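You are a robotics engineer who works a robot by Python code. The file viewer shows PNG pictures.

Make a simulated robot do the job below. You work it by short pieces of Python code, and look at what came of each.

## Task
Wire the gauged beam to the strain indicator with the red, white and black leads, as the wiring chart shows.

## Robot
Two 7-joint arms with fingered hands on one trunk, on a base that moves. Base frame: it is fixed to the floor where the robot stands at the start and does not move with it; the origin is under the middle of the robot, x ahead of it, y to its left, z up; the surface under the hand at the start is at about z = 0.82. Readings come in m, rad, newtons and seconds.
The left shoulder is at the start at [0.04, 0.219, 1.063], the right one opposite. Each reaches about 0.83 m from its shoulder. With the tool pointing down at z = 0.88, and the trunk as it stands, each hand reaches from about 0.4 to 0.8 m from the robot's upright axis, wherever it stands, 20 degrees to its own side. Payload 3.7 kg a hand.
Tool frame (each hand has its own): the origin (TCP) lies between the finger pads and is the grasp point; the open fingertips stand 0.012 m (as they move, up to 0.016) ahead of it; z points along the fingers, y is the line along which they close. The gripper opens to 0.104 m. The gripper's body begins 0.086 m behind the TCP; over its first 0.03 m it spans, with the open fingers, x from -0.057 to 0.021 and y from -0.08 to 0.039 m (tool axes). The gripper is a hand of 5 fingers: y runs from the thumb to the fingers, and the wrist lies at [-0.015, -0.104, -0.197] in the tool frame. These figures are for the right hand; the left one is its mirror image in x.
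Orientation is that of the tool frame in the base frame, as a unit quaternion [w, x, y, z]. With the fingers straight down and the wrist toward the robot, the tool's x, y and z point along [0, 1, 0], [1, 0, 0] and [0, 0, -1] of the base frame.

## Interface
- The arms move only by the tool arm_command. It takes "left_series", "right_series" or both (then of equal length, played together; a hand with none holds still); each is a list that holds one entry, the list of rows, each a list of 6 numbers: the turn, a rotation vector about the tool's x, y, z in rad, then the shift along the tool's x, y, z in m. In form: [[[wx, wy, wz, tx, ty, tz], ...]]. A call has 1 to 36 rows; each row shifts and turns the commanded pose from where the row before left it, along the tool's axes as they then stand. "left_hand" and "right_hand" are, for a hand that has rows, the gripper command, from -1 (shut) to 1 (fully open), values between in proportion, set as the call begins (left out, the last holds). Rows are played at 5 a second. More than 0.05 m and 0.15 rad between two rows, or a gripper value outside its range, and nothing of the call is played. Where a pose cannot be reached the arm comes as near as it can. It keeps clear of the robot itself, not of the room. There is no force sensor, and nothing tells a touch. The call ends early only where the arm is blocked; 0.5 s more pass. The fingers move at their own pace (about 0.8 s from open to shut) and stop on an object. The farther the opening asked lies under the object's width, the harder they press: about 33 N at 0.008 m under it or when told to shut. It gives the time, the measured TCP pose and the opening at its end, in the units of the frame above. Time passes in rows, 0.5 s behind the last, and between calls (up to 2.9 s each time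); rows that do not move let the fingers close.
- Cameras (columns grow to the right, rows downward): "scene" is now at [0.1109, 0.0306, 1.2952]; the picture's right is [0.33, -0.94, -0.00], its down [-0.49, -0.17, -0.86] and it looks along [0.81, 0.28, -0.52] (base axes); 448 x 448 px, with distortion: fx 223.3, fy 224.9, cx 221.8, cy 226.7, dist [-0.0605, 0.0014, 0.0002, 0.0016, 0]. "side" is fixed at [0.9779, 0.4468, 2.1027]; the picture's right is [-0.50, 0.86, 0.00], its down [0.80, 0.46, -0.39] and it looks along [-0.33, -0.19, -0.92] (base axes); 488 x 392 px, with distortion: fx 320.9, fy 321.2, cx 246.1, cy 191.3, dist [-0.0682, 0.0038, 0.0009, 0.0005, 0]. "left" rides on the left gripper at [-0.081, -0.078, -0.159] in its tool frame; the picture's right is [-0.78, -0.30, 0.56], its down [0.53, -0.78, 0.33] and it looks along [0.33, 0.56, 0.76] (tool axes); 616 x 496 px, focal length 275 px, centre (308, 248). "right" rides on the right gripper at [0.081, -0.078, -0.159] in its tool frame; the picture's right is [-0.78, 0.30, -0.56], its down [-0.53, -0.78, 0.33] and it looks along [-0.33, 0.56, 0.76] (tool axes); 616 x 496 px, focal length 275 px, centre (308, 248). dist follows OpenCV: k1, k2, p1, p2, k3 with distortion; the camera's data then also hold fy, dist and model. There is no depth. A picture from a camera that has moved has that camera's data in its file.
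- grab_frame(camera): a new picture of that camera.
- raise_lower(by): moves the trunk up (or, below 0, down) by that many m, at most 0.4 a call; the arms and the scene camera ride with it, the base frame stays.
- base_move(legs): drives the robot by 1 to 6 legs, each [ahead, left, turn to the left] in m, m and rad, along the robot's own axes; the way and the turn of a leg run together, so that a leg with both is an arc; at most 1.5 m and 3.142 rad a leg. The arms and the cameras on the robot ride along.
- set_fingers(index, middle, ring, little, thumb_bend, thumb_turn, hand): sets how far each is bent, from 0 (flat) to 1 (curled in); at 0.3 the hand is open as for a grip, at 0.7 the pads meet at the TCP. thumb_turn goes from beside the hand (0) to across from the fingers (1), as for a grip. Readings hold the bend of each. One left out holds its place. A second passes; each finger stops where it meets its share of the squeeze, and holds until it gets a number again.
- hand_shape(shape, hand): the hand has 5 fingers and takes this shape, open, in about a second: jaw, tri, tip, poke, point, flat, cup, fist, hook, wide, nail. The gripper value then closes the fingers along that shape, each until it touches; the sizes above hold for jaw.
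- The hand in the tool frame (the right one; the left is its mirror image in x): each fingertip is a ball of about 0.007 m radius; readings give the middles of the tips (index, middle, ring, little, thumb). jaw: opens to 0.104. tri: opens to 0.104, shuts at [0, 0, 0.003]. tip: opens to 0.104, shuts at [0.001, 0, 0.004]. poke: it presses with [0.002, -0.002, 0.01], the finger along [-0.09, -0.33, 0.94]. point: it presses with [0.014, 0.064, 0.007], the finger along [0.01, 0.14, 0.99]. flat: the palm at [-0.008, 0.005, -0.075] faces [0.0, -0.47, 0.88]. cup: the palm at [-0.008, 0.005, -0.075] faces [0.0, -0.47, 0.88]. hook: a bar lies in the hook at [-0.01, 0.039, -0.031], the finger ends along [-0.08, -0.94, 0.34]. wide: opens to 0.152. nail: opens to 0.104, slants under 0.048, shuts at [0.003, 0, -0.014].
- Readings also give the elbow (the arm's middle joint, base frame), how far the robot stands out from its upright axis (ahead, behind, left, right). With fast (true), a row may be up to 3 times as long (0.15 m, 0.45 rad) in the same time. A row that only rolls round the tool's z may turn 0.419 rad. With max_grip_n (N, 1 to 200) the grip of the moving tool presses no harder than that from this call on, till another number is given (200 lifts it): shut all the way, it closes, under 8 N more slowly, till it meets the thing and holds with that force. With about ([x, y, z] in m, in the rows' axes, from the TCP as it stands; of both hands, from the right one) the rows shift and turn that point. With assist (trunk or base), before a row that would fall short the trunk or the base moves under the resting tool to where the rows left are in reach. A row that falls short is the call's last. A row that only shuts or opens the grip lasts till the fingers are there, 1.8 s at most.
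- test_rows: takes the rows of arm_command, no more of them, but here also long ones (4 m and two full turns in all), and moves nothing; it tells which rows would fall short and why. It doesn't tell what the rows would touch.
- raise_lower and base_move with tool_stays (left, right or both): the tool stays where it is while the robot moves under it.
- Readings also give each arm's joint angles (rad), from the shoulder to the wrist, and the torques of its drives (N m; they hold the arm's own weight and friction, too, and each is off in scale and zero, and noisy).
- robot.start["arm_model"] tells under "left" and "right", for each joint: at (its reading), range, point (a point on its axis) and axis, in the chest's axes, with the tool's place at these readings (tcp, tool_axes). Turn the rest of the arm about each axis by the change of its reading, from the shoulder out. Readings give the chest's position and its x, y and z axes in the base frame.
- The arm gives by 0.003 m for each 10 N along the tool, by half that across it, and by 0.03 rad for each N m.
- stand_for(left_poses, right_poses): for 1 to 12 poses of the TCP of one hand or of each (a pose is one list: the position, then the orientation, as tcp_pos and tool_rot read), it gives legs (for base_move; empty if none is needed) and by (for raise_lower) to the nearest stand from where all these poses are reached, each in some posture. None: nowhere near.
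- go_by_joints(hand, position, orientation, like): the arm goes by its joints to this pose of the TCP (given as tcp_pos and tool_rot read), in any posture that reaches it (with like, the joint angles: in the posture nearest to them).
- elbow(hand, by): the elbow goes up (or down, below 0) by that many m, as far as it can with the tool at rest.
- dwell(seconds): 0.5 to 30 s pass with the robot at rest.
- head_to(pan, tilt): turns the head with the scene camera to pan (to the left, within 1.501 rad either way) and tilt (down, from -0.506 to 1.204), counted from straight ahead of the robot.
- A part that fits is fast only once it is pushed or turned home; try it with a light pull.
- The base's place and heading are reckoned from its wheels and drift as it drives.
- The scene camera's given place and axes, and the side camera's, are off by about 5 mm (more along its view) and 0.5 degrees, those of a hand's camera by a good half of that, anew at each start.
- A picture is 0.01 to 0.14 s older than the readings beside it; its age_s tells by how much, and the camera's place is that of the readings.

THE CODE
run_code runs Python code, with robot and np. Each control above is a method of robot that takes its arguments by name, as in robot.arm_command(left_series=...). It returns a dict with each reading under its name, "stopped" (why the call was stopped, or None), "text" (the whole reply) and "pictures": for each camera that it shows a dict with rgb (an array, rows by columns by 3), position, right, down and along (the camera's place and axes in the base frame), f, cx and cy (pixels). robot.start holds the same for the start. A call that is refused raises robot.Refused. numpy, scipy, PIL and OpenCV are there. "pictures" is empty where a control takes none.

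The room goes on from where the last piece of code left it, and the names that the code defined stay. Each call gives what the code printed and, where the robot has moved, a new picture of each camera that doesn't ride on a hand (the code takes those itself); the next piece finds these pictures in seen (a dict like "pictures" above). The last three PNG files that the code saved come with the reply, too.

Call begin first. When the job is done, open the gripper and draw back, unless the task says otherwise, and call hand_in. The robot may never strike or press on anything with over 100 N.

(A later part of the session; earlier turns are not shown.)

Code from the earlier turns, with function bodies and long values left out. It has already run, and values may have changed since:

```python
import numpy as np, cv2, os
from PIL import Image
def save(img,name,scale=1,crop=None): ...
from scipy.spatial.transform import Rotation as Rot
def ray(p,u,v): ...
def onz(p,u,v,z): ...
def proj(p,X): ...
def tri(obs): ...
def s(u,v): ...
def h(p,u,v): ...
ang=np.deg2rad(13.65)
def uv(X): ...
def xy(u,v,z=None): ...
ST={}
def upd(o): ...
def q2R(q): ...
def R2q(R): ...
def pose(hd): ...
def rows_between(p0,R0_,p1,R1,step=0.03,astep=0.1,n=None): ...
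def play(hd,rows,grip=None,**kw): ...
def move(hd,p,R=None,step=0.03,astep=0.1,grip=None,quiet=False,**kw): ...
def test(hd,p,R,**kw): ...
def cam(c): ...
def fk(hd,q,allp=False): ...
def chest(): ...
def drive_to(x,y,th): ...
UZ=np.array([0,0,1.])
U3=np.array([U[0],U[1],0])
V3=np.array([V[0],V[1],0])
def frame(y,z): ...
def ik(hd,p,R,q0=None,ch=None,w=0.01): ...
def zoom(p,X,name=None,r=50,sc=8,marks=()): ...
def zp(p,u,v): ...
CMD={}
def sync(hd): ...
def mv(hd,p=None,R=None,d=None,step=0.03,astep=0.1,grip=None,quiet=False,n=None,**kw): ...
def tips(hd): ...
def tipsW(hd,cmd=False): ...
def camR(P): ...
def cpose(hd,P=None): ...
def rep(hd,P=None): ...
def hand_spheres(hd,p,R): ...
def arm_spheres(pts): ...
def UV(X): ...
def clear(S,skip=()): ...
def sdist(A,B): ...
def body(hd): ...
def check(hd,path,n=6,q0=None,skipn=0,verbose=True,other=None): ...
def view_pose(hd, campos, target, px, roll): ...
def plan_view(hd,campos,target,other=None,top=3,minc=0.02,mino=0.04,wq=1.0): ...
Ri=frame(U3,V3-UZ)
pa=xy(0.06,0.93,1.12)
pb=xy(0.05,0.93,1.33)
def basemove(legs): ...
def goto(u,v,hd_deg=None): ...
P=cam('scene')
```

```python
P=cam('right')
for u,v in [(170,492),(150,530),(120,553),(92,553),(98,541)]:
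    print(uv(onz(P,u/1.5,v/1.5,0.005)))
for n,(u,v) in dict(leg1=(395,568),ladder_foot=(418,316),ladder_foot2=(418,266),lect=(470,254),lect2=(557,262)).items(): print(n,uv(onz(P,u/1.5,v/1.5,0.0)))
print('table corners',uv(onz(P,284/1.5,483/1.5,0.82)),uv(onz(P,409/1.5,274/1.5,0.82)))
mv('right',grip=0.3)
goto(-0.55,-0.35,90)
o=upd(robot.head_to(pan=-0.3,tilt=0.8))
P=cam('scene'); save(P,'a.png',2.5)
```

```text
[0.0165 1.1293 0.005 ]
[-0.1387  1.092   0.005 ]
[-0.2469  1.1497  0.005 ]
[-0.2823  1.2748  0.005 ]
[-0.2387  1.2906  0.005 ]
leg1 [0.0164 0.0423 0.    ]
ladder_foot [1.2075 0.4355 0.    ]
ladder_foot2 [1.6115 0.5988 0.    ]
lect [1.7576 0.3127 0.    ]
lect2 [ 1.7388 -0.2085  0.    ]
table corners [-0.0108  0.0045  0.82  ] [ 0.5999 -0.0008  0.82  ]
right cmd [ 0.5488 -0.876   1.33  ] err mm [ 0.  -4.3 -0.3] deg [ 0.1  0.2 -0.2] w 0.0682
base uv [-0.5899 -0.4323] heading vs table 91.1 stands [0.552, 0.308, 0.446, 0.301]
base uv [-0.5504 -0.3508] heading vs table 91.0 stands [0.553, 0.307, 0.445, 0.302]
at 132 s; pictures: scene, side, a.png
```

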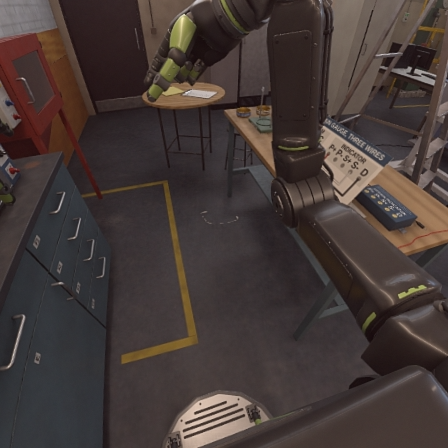

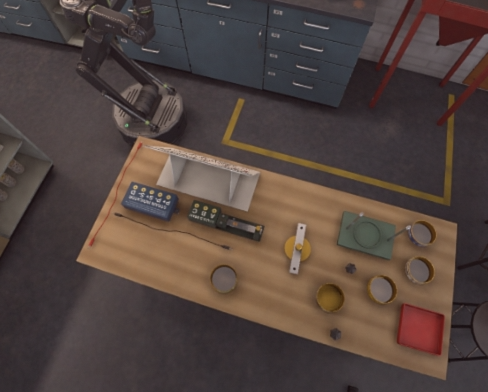

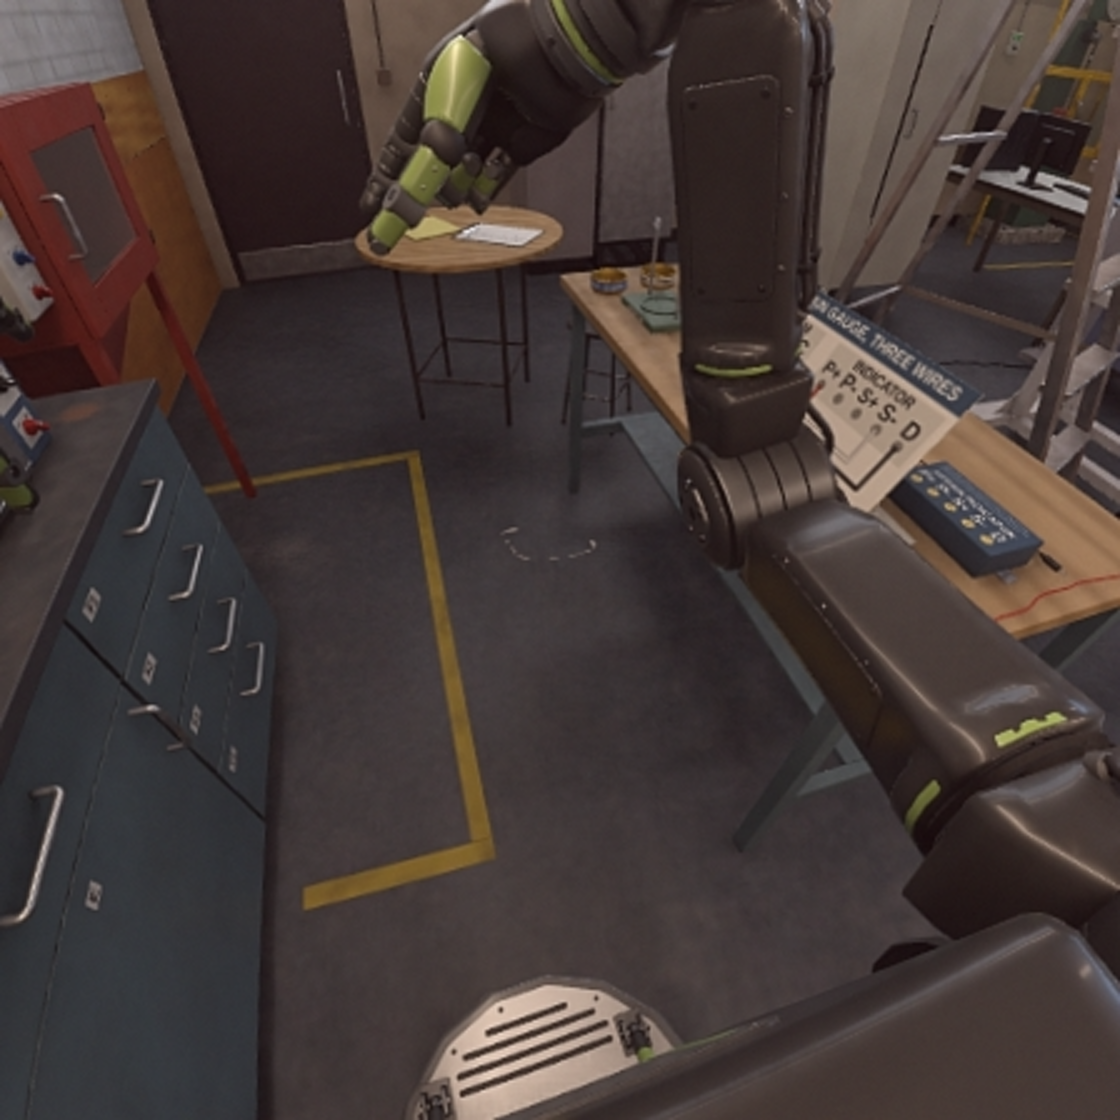

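```python
def rob2w(a,l,z):
    x,y,t=ST['robot x, y, heading']; return np.array([x+a*np.cos(t)-l*np.sin(t),y+a*np.sin(t)+l*np.cos(t),z])
def w2rob(X):
    x,y,t=ST['robot x, y, heading']; d=np.array(X[:2])-[x,y]; return np.array([d[0]*np.cos(t)+d[1]*np.sin(t),-d[0]*np.sin(t)+d[1]*np.cos(t),X[2]])
def axes():
    t=ST['robot x, y, heading'][2]; return np.array([np.cos(t),np.sin(t),0]),np.array([-np.sin(t),np.cos(t),0])
F,Lf=axes(); sync('left'); sync('right')
print(w2rob(CMD['left'][0]),w2rob(CMD['right'][0]))
Rc=frame(F+1.2*UZ,1.2*F-UZ)
mv('left',rob2w(0.55,0.15,1.25),Rc)
o=upd(robot.elbow(hand='left',by=-0.2)); print(w2rob(ST['left_elbow']),ST['stands out'],ST['left_joint angles'])
mv('right',rob2w(0.55,-0.2,1.2),Rc)
o=upd(robot.elbow(hand='right',by=-0.2)); print(w2rob(ST['right_elbow']),ST['stands out'],ST['right_joint angles'])
def trunk(by,**kw):
    c0=np.array(ST['chest position']); o=upd(robot.raise_lower(by=by,**kw)); c1=np.array(ST['chest position'])
    for hd in CMD:
        if kw.get('tool_stays') not in(hd,'both'): CMD[hd]=(CMD[hd][0]+c1-c0,CMD[hd][1])
    print('chest',w2rob(c1),ST['trunk travel left (down, up)'],ST['stands out'],ST['chest axes'][2]); return o
trunk(-0.25); trunk(-0.2)
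```

```text
[0.4826 0.2048 1.2542] [ 0.4944 -0.0335  1.329 ]
left cmd [-0.2033 -0.3847  1.25  ] err mm [2.1 0.4 0.5] deg [-0.2  0.1  0.1] w 0.0976
[0.2882 0.2361 1.0125] [0.6, 0.307, 0.295, 0.302] [0.848, 0.07, -0.255, 2.225, -0.106, -1.555, 0.243]
right cmd [ 0.1353 -0.296   1.2   ] err mm [ 2.1 -1.2  0.4] deg [-0.1  0.1  0.3] w 0.0682
[ 0.2429 -0.2575  0.9698] [0.6, 0.308, 0.292, 0.312] [0.642, 0.131, -0.08, 2.279, 0.03, -1.391, 0.145]
chest [-0.0009  0.0018  0.9608] [-0.198, 0.274] [0.6, 0.436, 0.291, 0.308] [-0.0001, 0.0013, 1.0]
chest [-0.0009  0.001   0.7633] [0.0, 0.471] [0.599, 0.479, 0.291, 0.307] [0.0, 0.0009, 1.0]
at 148 s; pictures: scene, side
```

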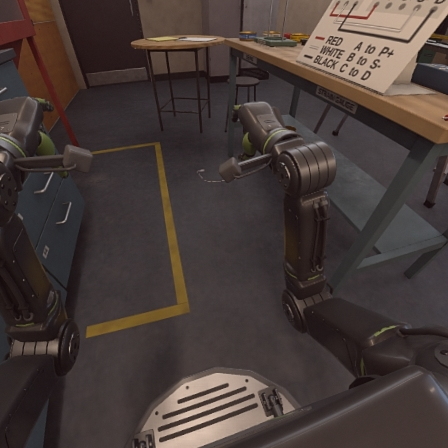

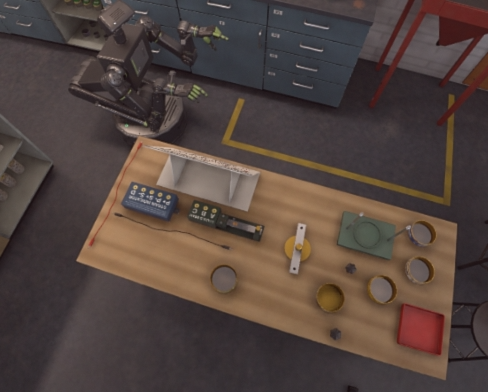

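```python
goto(-0.57,0.62,90)
o=upd(robot.head_to(pan=-0.5,tilt=0.85))
F,Lf=axes(); sync('right'); sync('left')
Rv=frame(F+0.3*UZ,0.3*F-UZ)
print(test('right',rob2w(0.55,-0.25,0.35),Rv))
mv('right',rob2w(0.55,-0.25,0.35),Rv); print(w2rob(ST['right_elbow']),ST['stands out'],ST['right_joint angles'])
F1=cam('right'); save(F1,'a.png',2); F2=cam('scene'); save(F2,'b.png',2)
```

```text
base uv [-0.5499 -0.3527] heading vs table 89.8 stands [0.599, 0.479, 0.291, 0.307]
base uv [-0.5548  0.613 ] heading vs table 88.4 stands [0.599, 0.479, 0.291, 0.307]
every row is in reach
right fingertips at the last pose, as now bent (base frame): [[-0.028, 0.688, 0.358], [-0.008, 0.634, 0.394], [0.009, 0.631, 0.401], [0.02, 0.631, 0.407], [-0.012, 0.61, 0.335]]
right cmd [-0.0209  0.6471  0.35  ] err mm [ 1.9  0.7 -1. ] deg [0.2 0.1 0.1] w 0.0682
[ 0.1048 -0.2981  0.4662] [0.601, 0.479, 0.291, 0.362] [0.147, 0.271, -0.103, 1.674, 0.154, -0.855, 0.166]
at 161 s; pictures: scene, side, a.png, b.png
```

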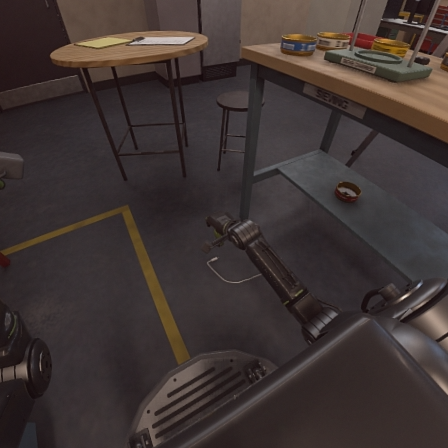

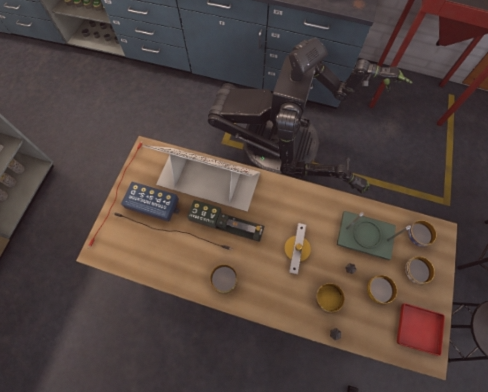

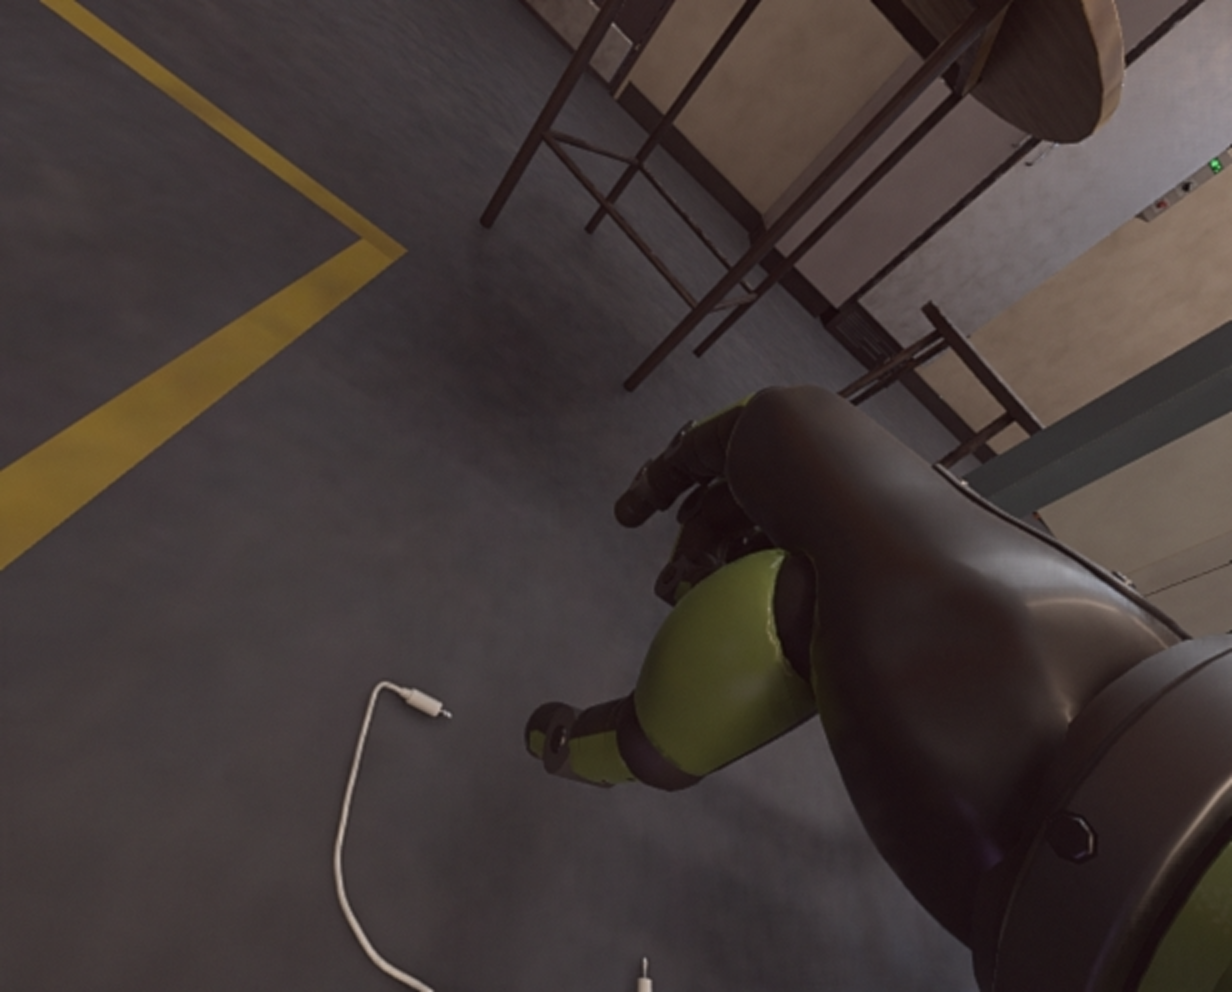

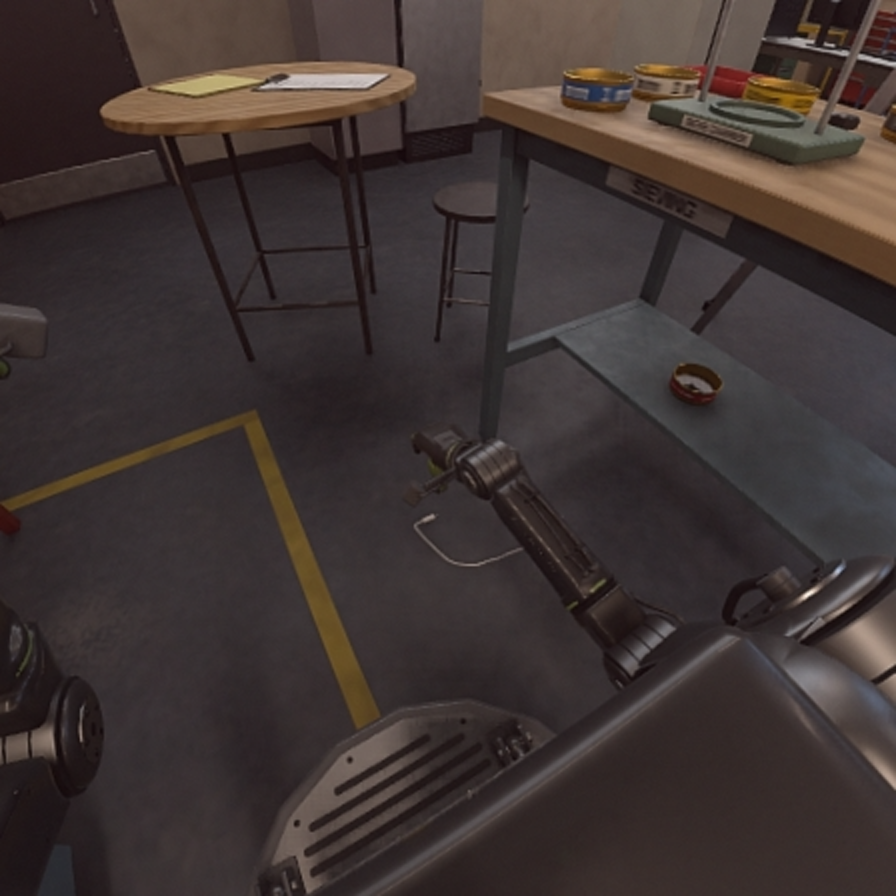

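```python
pts={n:onz(*h(F1,u,v),0.005) for n,(u,v) in dict(rear=(410,696),front=(440,710),tip=(451,716),c1=(382,685),c2=(355,770),c3=(338,865),c4=(375,958),c5=(430,990),tip2=(645,959),front2=(645,982)).items()}
for n,p in pts.items(): print(n,uv(p),w2rob(p))
print(tri([h(F1,425,703),h(F2,429,518)]))
pm=(pts['rear']+pts['front'])/2; ax=pts['tip']-pts['rear']; ax/=np.linalg.norm(ax); print(np.rad2deg(np.arctan2(ax@V3,ax@U3)))
cab=np.array([p[:2] for p in pts.values()])
c0,C0=chest()
for hdg in [90,105,75]:
  for a,l in [(0.28,-0.36),(0.22,-0.40),(0.15,-0.44),(0.33,-0.32),(0.37,-0.25)]:
    t=ang+np.deg2rad(hdg); Fh=np.array([np.cos(t),np.sin(t),0]); Lh=np.cross(UZ,Fh)
    b=pm-a*Fh-l*Lh; b[2]=0.763
    for tilt in [0,20]:
        z=-UZ*np.cos(np.deg2rad(tilt))+ax*np.sin(np.deg2rad(tilt)); R=frame(np.cross(UZ,ax),z)
        q,ep,ea,pp=ik('right',pm+[0,0,0.003]-R@[0,0,0.003],R,q0=[0.1,0.3,0,0.6,0,-0.3,0],ch=(b,np.column_stack([Fh,Lh,UZ])),w=0.001)
        S=hand_spheres('right',pm,R)
        print(hdg,a,l,tilt,'base uv',uv(b)[:2],'cable d %.3f'%np.linalg.norm(cab-b[:2],axis=1).min(),'hand-axis %.3f'%(np.linalg.norm(S[:,:2]-b[:2],axis=1)-S[:,3]).min(),'err %.4f %.3f'%(ep,ea),np.round(q,2))
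```

```text
rear [-0.2544  1.2585  0.005 ] [ 0.6537 -0.2824  0.005 ]
front [-0.2251  1.2575  0.005 ] [ 0.6536 -0.3117  0.005 ]
tip [-0.2138  1.2565  0.005 ] [ 0.6528 -0.323   0.005 ]
c1 [-0.28    1.2577  0.005 ] [ 0.6522 -0.2568  0.005 ]
c2 [-0.2718  1.1908  0.005 ] [ 0.5855 -0.2668  0.005 ]
c3 [-0.2562  1.1323  0.005 ] [ 0.5275 -0.2841  0.005 ]
c4 [-0.2097  1.0904  0.005 ] [ 0.4869 -0.3317  0.005 ]
c5 [-0.1655  1.0811  0.005 ] [ 0.4789 -0.3762  0.005 ]
tip2 [0.0219 1.1298 0.005 ] [ 0.5328 -0.5621  0.005 ]
front2 [0.0231 1.1149 0.005 ] [ 0.518  -0.5638  0.005 ]
(array([-0.0044,  0.7253,  0.0692]), [array([1.6, 0.7]), array([-0.5,  0.2])])
-2.8384456988136053
90 0.28 -0.36 0 base uv [-0.5997  0.978 ] cable d 0.377 hand-axis 0.307 err 0.0000 0.000 [-0.04  0.41 -0.45  0.64  0.21  0.13  0.42]
90 0.28 -0.36 20 base uv [-0.5997  0.978 ] cable d 0.377 hand-axis 0.268 err 0.0000 0.000 [-0.07 -0.01  0.46  0.72 -0.07  0.07 -0.45]
90 0.22 -0.4 0 base uv [-0.6397  1.038 ] cable d 0.395 hand-axis 0.311 err 0.0000 0.000 [-0.15  0.47 -0.44  0.63  0.15  0.25  0.52]
90 0.22 -0.4 20 base uv [-0.6397  1.038 ] cable d 0.395 hand-axis 0.265 err 0.0000 0.000 [-0.22  0.11  0.31  0.76  0.02  0.12 -0.31]
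90 0.15 -0.44 0 base uv [-0.6797  1.108 ] cable d 0.416 hand-axis 0.328 err 0.0000 0.000 [-0.23  0.49 -0.38  0.49  0.05  0.46  0.61]
90 0.15 -0.44 20 base uv [-0.6797  1.108 ] cable d 0.416 hand-axis 0.277 err 0.0000 0.000 [-0.34  0.23  0.19  0.72  0.1   0.24 -0.19]
90 0.33 -0.32 0 base uv [-0.5597  0.928 ] cable d 0.366 hand-axis 0.310 err 0.0000 0.000 [ 0.07  0.31 -0.41  0.57  0.23  0.06  0.32]
90 0.33 -0.32 20 base uv [-0.5597  0.928 ] cable d 0.366 hand-axis 0.279 err 0.0000 0.000 [ 0.1  -0.1   0.65  0.59 -0.    0.1  -0.76]
90 0.37 -0.25 0 base uv [-0.4897  0.888 ] cable d 0.338 hand-axis 0.302 err 0.0000 0.000 [ 0.15  0.1  -0.12  0.49  0.1   0.01  0.09]
90 0.37 -0.25 20 base uv [-0.4897  0.888 ] cable d 0.338 hand-axis 0.282 err 0.0000 0.000 [ 0.28  0.07 -0.84  0.32 -1.07 -0.5   1.73]
105 0.28 -0.36 0 base uv [-0.515   0.8944] cable d 0.352 hand-axis 0.309 err 0.0000 0.000 [-0.11  0.21  0.04  0.71  0.18 -0.    0.18]
105 0.28 -0.36 20 base uv [-0.515   0.8944] cable d 0.352 hand-axis 0.286 err 0.0000 0.000 [-0.03  0.24 -0.42  0.69 -1.06 -0.53  1.59]
105 0.22 -0.4 0 base uv [-0.5691  0.942 ] cable d 0.366 hand-axis 0.307 err 0.0000 0.000 [-0.23  0.34 -0.09  0.73  0.27  0.1   0.3 ]
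105 0.22 -0.4 20 base uv [-0.5691  0.942 ] cable d 0.366 hand-axis 0.273 err 0.0000 0.000 [-0.18  0.32 -0.36  0.78 -1.17 -0.47  1.71]
105 0.15 -0.44 0 base uv [-0.6259  0.9992] cable d 0.393 hand-axis 0.317 err 0.0000 0.000 [-0.31  0.42 -0.18  0.64  0.24  0.28  0.46]
105 0.15 -0.44 20 base uv [-0.6259  0.9992] cable d 0.393 hand-axis 0.274 err 0.0000 0.000 [-0.28  0.06  0.53  0.78  0.1   0.13 -0.35]
105 0.33 -0.32 0 base uv [-0.4634  0.8564] cable d 0.345 hand-axis 0.319 err 0.0000 0.000 [ 0.03  0.08  0.21  0.63  0.   -0.03  0.12]
105 0.33 -0.32 20 base uv [-0.4634  0.8564] cable d 0.345 hand-axis 0.295 err 0.0000 0.000 [ 0.15  0.17 -0.58  0.51 -0.98 -0.58  1.63]
105 0.37 -0.25 0 base uv [-0.3854  0.8359] cable d 0.309 hand-axis 0.306 err 0.0000 0.000 [ 0.16  0.11 -0.36  0.5  -1.16 -0.26  1.78]
105 0.37 -0.25 20 base uv [-0.3854  0.8359] cable d 0.309 hand-axis 0.285 err 0.0051 0.012 [ 0.35 -0.06 -0.28  0.13 -1.46 -0.56  1.8 ]
75 0.28 -0.36 0 base uv [-0.6599  1.0807] cable d 0.403 hand-axis 0.316 err 0.0000 0.000 [ 0.06  0.47 -0.72  0.51 -0.05  0.31  0.7 ]
75 0.28 -0.36 20 base uv [-0.6599  1.0807] cable d 0.403 hand-axis 0.266 err 0.0000 0.000 [-0.12  0.19  0.01  0.69 -0.02  0.12 -0.23]
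75 0.22 -0.4 0 base uv [-0.683  1.149] cable d 0.413 hand-axis 0.326 err 0.0000 0.000 [-0.02  0.21  0.8   0.47  1.34 -0.71 -2.11]
75 0.22 -0.4 20 base uv [-0.683  1.149] cable d 0.413 hand-axis 0.273 err 0.0000 0.000 [-0.23  0.29 -0.05  0.71  0.02  0.22 -0.14]
75 0.15 -0.44 0 base uv [-0.7035  1.227 ] cable d 0.425 hand-axis 0.349 err 0.0007 0.003 [-0.04  0.4   0.54  0.13  1.89 -0.79 -2.45]
75 0.15 -0.44 20 base uv [-0.7035  1.227 ] cable d 0.425 hand-axis 0.296 err 0.0000 0.000 [-0.32  0.36 -0.08  0.61  0.03  0.4  -0.06]
75 0.33 -0.32 0 base uv [-0.6342  1.0221] cable d 0.394 hand-axis 0.313 err 0.0000 0.000 [ 0.18  0.38 -0.79  0.44 -0.04  0.24  0.73]
75 0.33 -0.32 20 base uv [-0.6342  1.0221] cable d 0.394 hand-axis 0.268 err 0.0000 0.000 [ 0.02  0.09  0.13  0.6  -0.06  0.09 -0.37]
75 0.37 -0.25 0 base uv [-0.5769  0.9653] cable d 0.362 hand-axis 0.297 err 0.0000 0.000 [ 0.26  0.25 -0.79  0.39  0.07  0.14  0.57]
75 0.37 -0.25 20 base uv [-0.5769  0.9653] cable d 0.362 hand-axis 0.261 err 0.0000 0.000 [ 0.17 -0.08  0.36  0.45  0.1   0.13 -0.82]
at 161 s; pictures: none, as the robot has not moved
```

```python
goto(-0.585,0.965,91)
F,Lf=axes(); sync('right'); sync('left')
o=upd(robot.hand_shape(shape='nail',hand='right'))
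Rf=frame(np.cross(UZ,ax),-UZ)
print(w2rob(pm)); print(test('right',pm+[0,0,0.08],Rf)); print(test('right',pm+[0,0,-0.015],Rf))
mv('right',pm+[0,0,0.15]+0.03*U3,Rf,grip=-0.4); F3=cam('right'); zoom(F3,pm,'a.png',r=60)
mv('right',pm+[0,0,0.04]+0.04*U3); F4=cam('right'); zoom(F4,pm,'b.png',r=60); rep('right',F4); print(ST['right_joint angles'])
```

```text
base uv [-0.5568  0.6122] heading vs table 91.2 stands [0.601, 0.479, 0.291, 0.362]
base uv [-0.5829  0.9648] heading vs table 91.3 stands [0.601, 0.479, 0.291, 0.363]
[ 0.2852 -0.3499  0.005 ]
every row is in reach
right fingertips at the last pose, as now bent (base frame): [[-0.006, 0.814, 0.082], [0.015, 0.756, 0.131], [0.031, 0.755, 0.139], [0.042, 0.756, 0.146], [0.016, 0.699, 0.084]]
every row is in reach
right fingertips at the last pose, as now bent (base frame): [[-0.006, 0.814, -0.013], [0.014, 0.756, 0.036], [0.031, 0.755, 0.044], [0.042, 0.756, 0.051], [0.016, 0.699, -0.012]]
right cmd [0.0326 0.7653 0.155 ] err mm [ 0.5 -0.4 -1.2] deg [0.1 0.1 0.1] w 0.0308
a.png origin 144 253 scale 8
right cmd [0.0424 0.7677 0.045 ] err mm [ 1.8 -0.1  1.1] deg [0.2 0.1 0.1] w 0.0308
b.png origin 170 225 scale 8
   cam-derived err [2.4 0.2 0.1] [0.14 0.16 0.17] tips [[1.9, 23.0, -12.7], [2.6, -23.3, -14.9]] bend [0.7, 0.93, 0.95, 0.96, 0.5, 1.0] tq [2.97, 5.65, 1.59, 2.73]
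[-0.131, 0.548, -0.468, 0.873, 0.681, 0.023, 0.077]
at 172 s; pictures: scene, side, a.png, b.png
```

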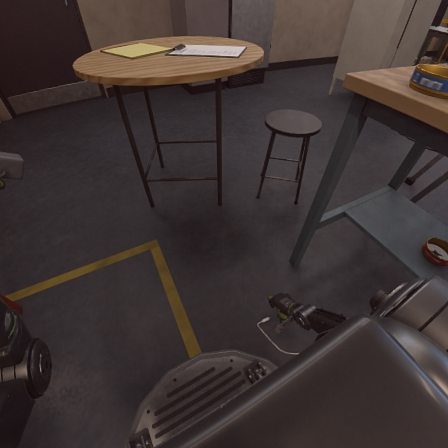

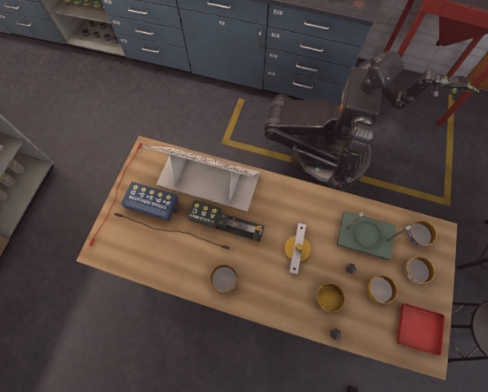

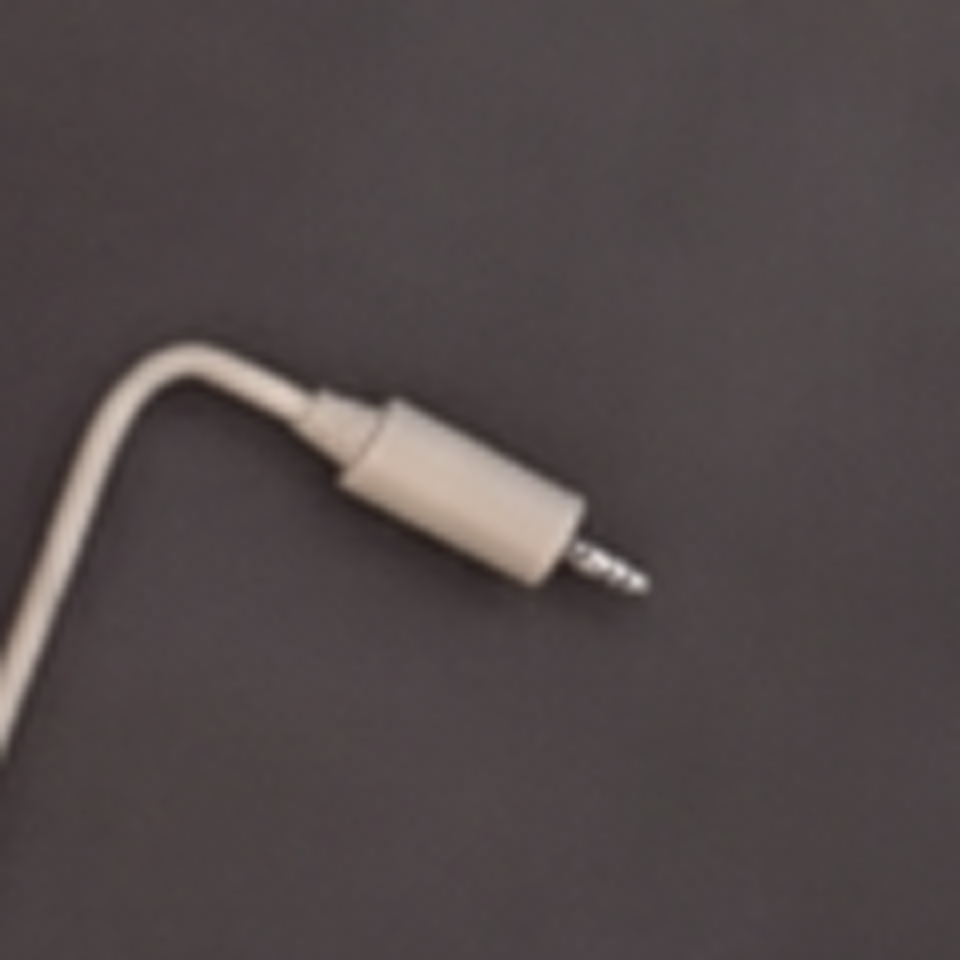

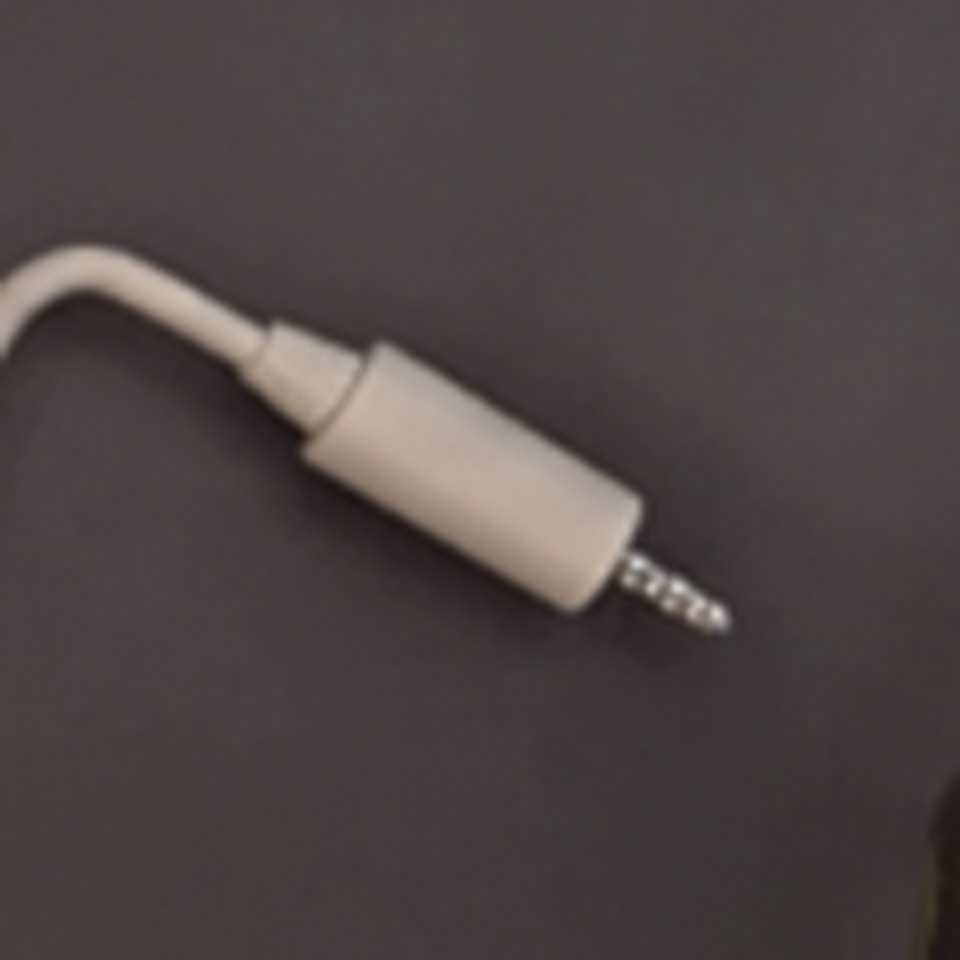

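```python
print(tri([zp(F3,370,442),zp(F4,342,398)]),tri([zp(F3,560,542),zp(F4,606,556)]),tri([zp(F3,648,586),zp(F4,728,625)]))
r_=onz(*zp(F4,342,398),0.005); f_=onz(*zp(F4,606,556),0.005); t_=onz(*zp(F4,728,625),0.005); print(r_,f_,t_,np.linalg.norm(r_-f_),np.linalg.norm(t_-f_))
pm=(r_+f_)/2; ax=(t_-r_)/np.linalg.norm(t_-r_); Rf=frame(np.cross(UZ,ax),-UZ)
mv('right',grip=-0.5)
off=np.array([0.002,0,-0.0145]); ims=[]
for z in [0.025,0.014,0.010,0.008,0.006]:
    mv('right',np.array([pm[0],pm[1],z])-Rf@off,Rf,step=0.01); P=cam('right'); rep('right',P); ims.append(zoom(P,(318,300),r=50,sc=4))
Image.fromarray(np.vstack([np.hstack(ims[:3]),np.hstack(ims[2:])])).save('a.png'); print(ST['right_joint angles'],tips('right'))
```

```text
(array([-0.0121,  0.751 ,  0.0157]), [array([0.2, 0.1]), array([-0.3, -0.2])]) (array([0.0147, 0.7555, 0.0156]), [array([0.2, 0.2]), array([-0.3, -0.3])]) (array([0.0273, 0.7576, 0.0168]), [array([0.2, 0.4]), array([-0.3, -0.5])])
[-0.0114  0.7554  0.005 ] [0.017 0.76  0.005] [0.0307 0.7626 0.005 ] 0.028778197402947545 0.014024291999027586
right cmd [0.0424 0.7677 0.045 ] err mm [ 1.7 -0.2  1.3] deg [0.1 0.1 0.1] w 0.025
right cmd [0.0047 0.758  0.0105] err mm [ 1.5 -0.5 -0.8] deg [0.1 0.2 0.1] w 0.0261
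   cam-derived err [ 0.5 -0.2 -0.8] [-0.07  0.24  0.28] tips [[1.5, 20.2, -13.9], [1.8, -21.6, -15.4]] bend [0.71, 0.93, 0.95, 0.96, 0.5, 1.0] tq [3.42, 4.31, 0.74, 2.98]
right cmd [ 0.0047  0.758  -0.0005] err mm [ 1.  -0.2 -1.3] deg [0.1 0.2 0.1] w 0.0261
   cam-derived err [ 2.2  0.3 -1.7] [0.07 0.3  0.18] tips [[1.5, 20.2, -13.9], [1.8, -21.6, -15.4]] bend [0.71, 0.93, 0.95, 0.96, 0.5, 1.0] tq [3.59, 4.4, 1.44, 2.41]
right cmd [ 0.0047  0.758  -0.0045] err mm [ 0.6 -0.5 -2. ] deg [0.1 0.4 0.1] w 0.0261
   cam-derived err [ 0.5  0.1 -1.5] [0.04 0.38 0.3 ] tips [[1.5, 20.2, -13.9], [1.8, -21.6, -15.4]] bend [0.71, 0.93, 0.95, 0.96, 0.5, 1.0] tq [4.79, 3.91, 0.7, 1.5]
right cmd [ 0.0047  0.758  -0.0065] err mm [ 0.8  0.9 -0.5] deg [-0.   0.3  0. ] w 0.0261
   cam-derived err [ 1.3  0.3 -1.1] [-0.03  0.32  0.19] tips [[2.5, 19.1, -14.0], [1.8, -21.6, -15.4]] bend [0.72, 0.93, 0.95, 0.96, 0.5, 1.0] tq [3.72, 4.66, 0.91, 1.71]
right cmd [ 0.0047  0.758  -0.0085] err mm [ 1.9 -0.5 -0.1] deg [0.1 0.4 0. ] w 0.0266
   cam-derived err [ 1.8  0.9 -0.5] [0.15 0.36 0.2 ] tips [[1.7, 19.5, -14.1], [1.9, -21.0, -16.3]] bend [0.72, 0.93, 0.95, 0.96, 0.5, 1.0] tq [4.99, 3.8, 0.43, 0.06]
[0.133, 0.342, -0.78, 0.311, 0.609, 0.302, 0.318] [[ 0.0017  0.0195 -0.0141]
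 [-0.0094 -0.0038 -0.0467]
 [-0.0254 -0.0073 -0.0544]
 [-0.0362 -0.0076 -0.0626]
 [ 0.0019 -0.021  -0.0163]]
at 180 s; pictures: scene, side, a.png
```

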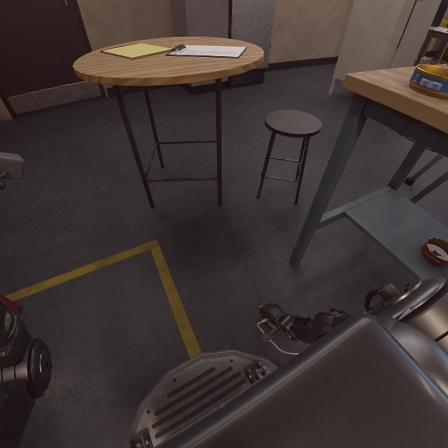

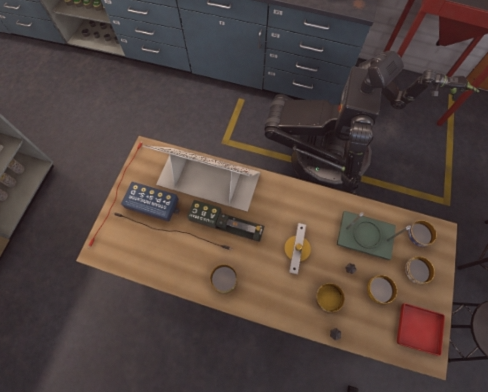

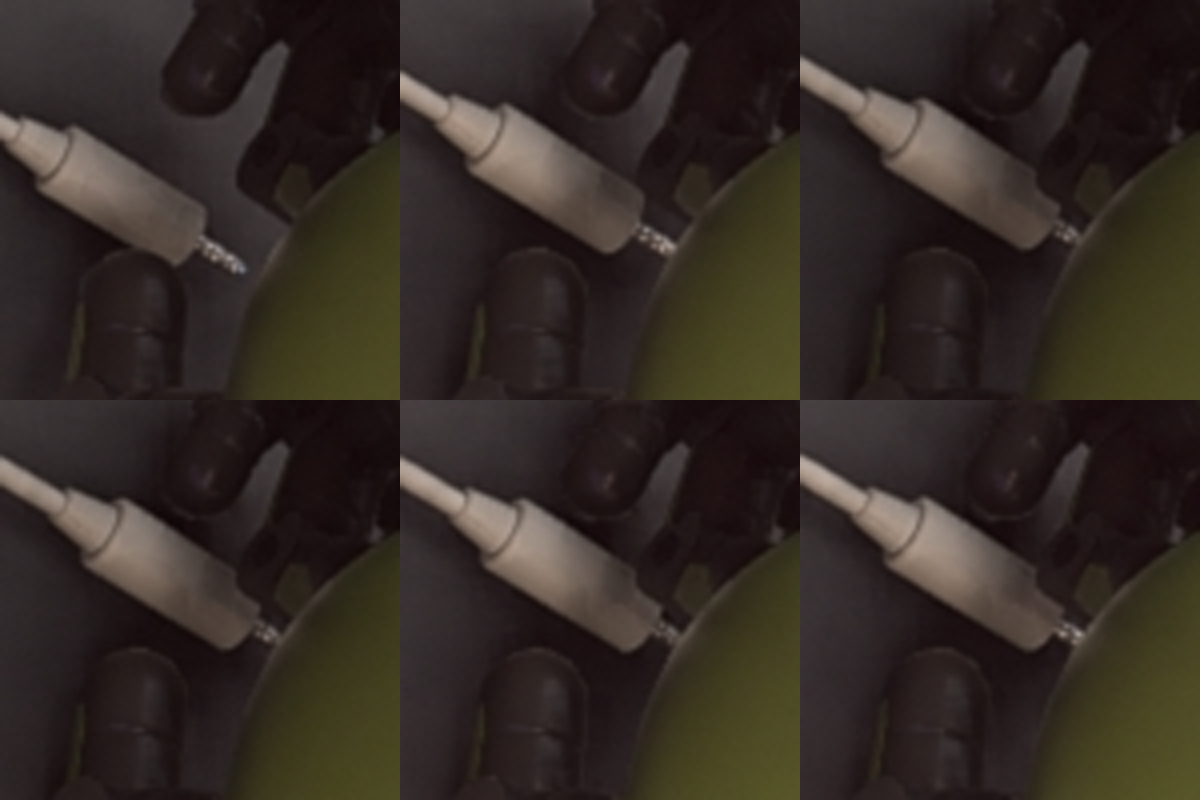

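```python
ims=[]
def snap(hd,c=(318,300),r=50,sc=4):
    P=cam(hd); rep(hd,P); ims.append(zoom(P,c,r=r,sc=sc)); return P
def sheet(name='a.png',cols=3):
    L_=list(ims)
    while len(L_)%cols: L_.append(np.zeros_like(L_[0]))
    Image.fromarray(np.vstack([np.hstack(L_[i:i+cols]) for i in range(0,len(L_),cols)])).save(name)
mv('right',d=[0,0,0.0015]); snap('right')
mv('right',grip=-1,max_grip_n=5); snap('right')
mv('right',n=4); snap('right')
mv('right',d=[0,0,0.024],step=0.008); snap('right')
upd(robot.dwell(seconds=10)); snap('right')
upd(robot.dwell(seconds=20)); snap('right')
sheet()
```

```text
right cmd [ 0.0047  0.758  -0.007 ] err mm [ 1.5  0.7 -0.1] deg [0.2 0.4 0.3] w 0.0258
   cam-derived err [2.2 2.2 0.6] [0.3  0.35 0.27] tips [[1.2, 21.3, -13.8], [1.5, -21.2, -14.7]] bend [0.71, 0.93, 0.95, 0.96, 0.5, 1.0] tq [4.07, 3.53, 0.78, -0.06]
right cmd [ 0.0047  0.758  -0.007 ] err mm [ 1.5  1.9 -0.3] deg [0.2 0.4 0. ] w 0.0181
   cam-derived err [ 2.2  2.5 -0.1] [0.3  0.42 0.13] tips [[2.7, 14.3, -14.2], [1.7, -15.3, -14.8]] bend [0.73, 0.93, 0.95, 0.96, 0.5, 1.0] tq [2.56, 3.06, 0.01, -0.39]
right cmd [ 0.0047  0.758  -0.007 ] err mm [ 1.3  0.5 -0.1] deg [0.1 0.4 0.1] w 0.0079
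   cam-derived err [ 0.7  0.6 -0.2] [0.03 0.39 0.19] tips [[3.8, 10.4, -14.0], [2.4, -12.6, -16.5]] bend [0.75, 0.97, 0.99, 1.0, 0.5, 1.0] tq [2.51, 3.76, 0.72, 1.19]
right cmd [0.0047 0.758  0.017 ] err mm [ 0.9 -0.5  0.2] deg [-0.1  0.2  0.1] w 0.0073
   cam-derived err [ 0.8 -0.2  0.4] [-0.02  0.25  0.28] tips [[2.5, 8.7, -13.6], [3.3, -13.5, -15.1]] bend [0.75, 1.0, 1.0, 1.0, 0.5, 1.0] tq [3.85, 4.67, 0.86, 2.63]
   cam-derived err [0.6 0.  0.3] [0.02 0.28 0.26] tips [[4.2, 8.8, -15.2], [1.4, -13.0, -15.3]] bend [0.75, 1.0, 1.0, 1.0, 0.5, 1.0] tq [3.12, 4.02, 1.46, 2.7]
   cam-derived err [0.6 0.  0.3] [0.02 0.28 0.26] tips [[4.2, 9.1, -13.3], [2.8, -12.6, -14.6]] bend [0.75, 1.0, 1.0, 1.0, 0.5, 1.0] tq [3.37, 4.24, 1.08, 3.17]
at 216 s; pictures: scene, side, a.png
```

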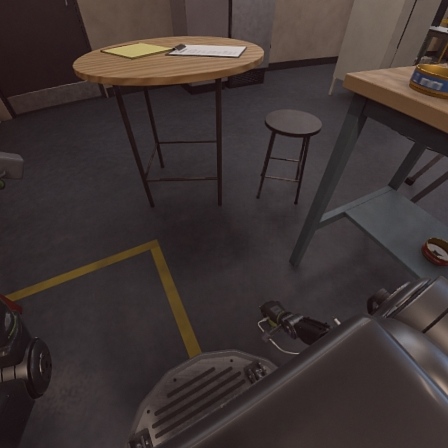

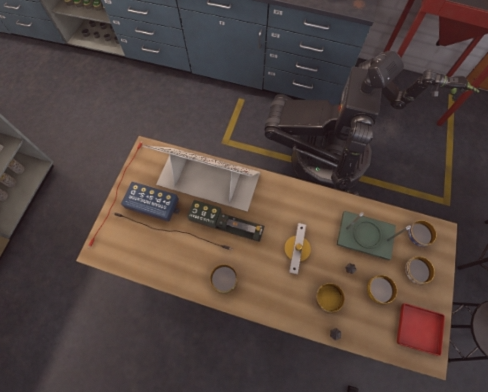

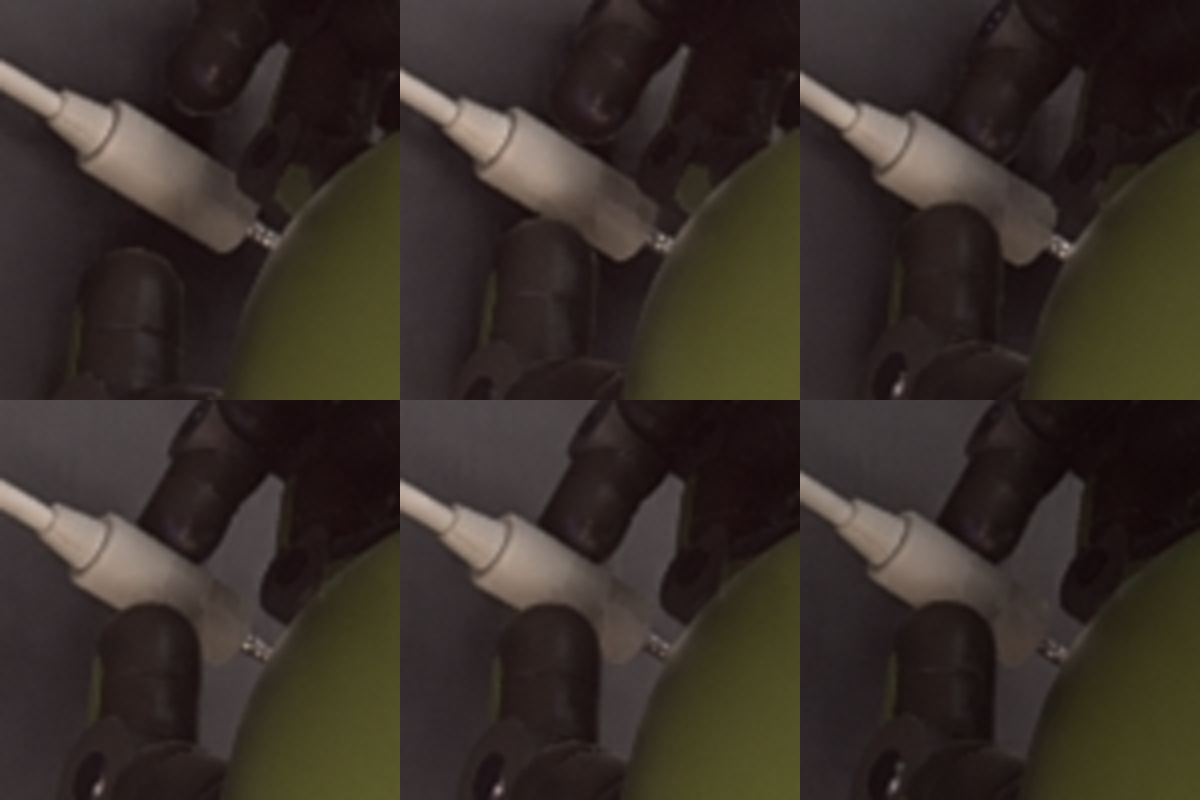

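```python
def held(hd):
    t=tips(hd); return np.linalg.norm(t[0]-t[4])>0.017
ims=[]
for tgt in [rob2w(0.36,-0.36,0.15),rob2w(0.45,-0.33,0.35),rob2w(0.52,-0.28,0.6)]:
    mv('right',tgt,step=0.015); snap('right')
    if not held('right'): print('LOST'); break
else:
    for by in [0.22,0.22]:
        trunk(by); P=snap('right')
        if not held('right'): print('LOST'); break
sheet(); save(P,'b.png',1.5); print(ST['right_joint angles'],w2rob(ST['right_elbow']))
```

```text
right cmd [-0.0061  0.8331  0.15  ] err mm [ 1.7 -1.7 -0.4] deg [0.1 0.2 0.1] w 0.0071
   cam-derived err [ 1.7  0.3 -1. ] [0.13 0.31 0.11] tips [[4.2, 9.1, -13.3], [2.8, -12.6, -14.6]] bend [0.75, 1.0, 1.0, 1.0, 0.5, 1.0] tq [4.32, 4.58, 1.74, 6.03]
right cmd [-0.0583  0.9123  0.35  ] err mm [ 4.4  1.1 -1.4] deg [0.1 0.2 0.1] w 0.0071
   cam-derived err [3.9 0.8 0.2] [0.19 0.26 0.21] tips [[4.2, 9.1, -13.3], [2.8, -12.6, -14.6]] bend [0.75, 1.0, 1.0, 1.0, 0.5, 1.0] tq [7.99, 4.1, 1.51, 5.94]
right cmd [-0.1247  0.967   0.6   ] err mm [ 4.7 -0.7  0. ] deg [-0.   0.2  0.1] w 0.0058
   cam-derived err [ 4.4 -0.1  1.4] [0.03 0.18 0.22] tips [[2.9, 9.3, -13.5], [1.6, -13.0, -14.5]] bend [0.75, 1.0, 1.0, 1.0, 0.5, 1.0] tq [14.77, 2.45, 1.54, 3.62]
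chest [0.0019 0.0017 0.9813] [-0.221, 0.251] [0.6, 0.43, 0.291, 0.406] [0.0003, 0.0018, 1.0]
   cam-derived err [ 3.7 -0.3  2. ] [0.03 0.37 0.31] tips [[3.7, 9.0, -14.4], [1.6, -13.0, -14.5]] bend [0.75, 1.0, 1.0, 1.0, 0.5, 1.0] tq [15.91, 2.97, 1.96, 3.57]
chest [0.0022 0.0023 1.2014] [-0.441, 0.031] [0.6, 0.315, 0.291, 0.407] [0.0001, 0.0026, 1.0]
   cam-derived err [ 5.3 -1.5  1.4] [-0.03  0.22  0.15] tips [[3.7, 9.0, -14.4], [1.6, -13.0, -14.5]] bend [0.75, 1.0, 1.0, 1.0, 0.5, 1.0] tq [16.05, 2.0, 1.49, 3.91]
[0.733, 0.398, -0.065, 1.929, 0.384, -1.969, 0.258] [ 0.2529 -0.3376  1.0006]
at 234 s; pictures: scene, side, a.png, b.png
```

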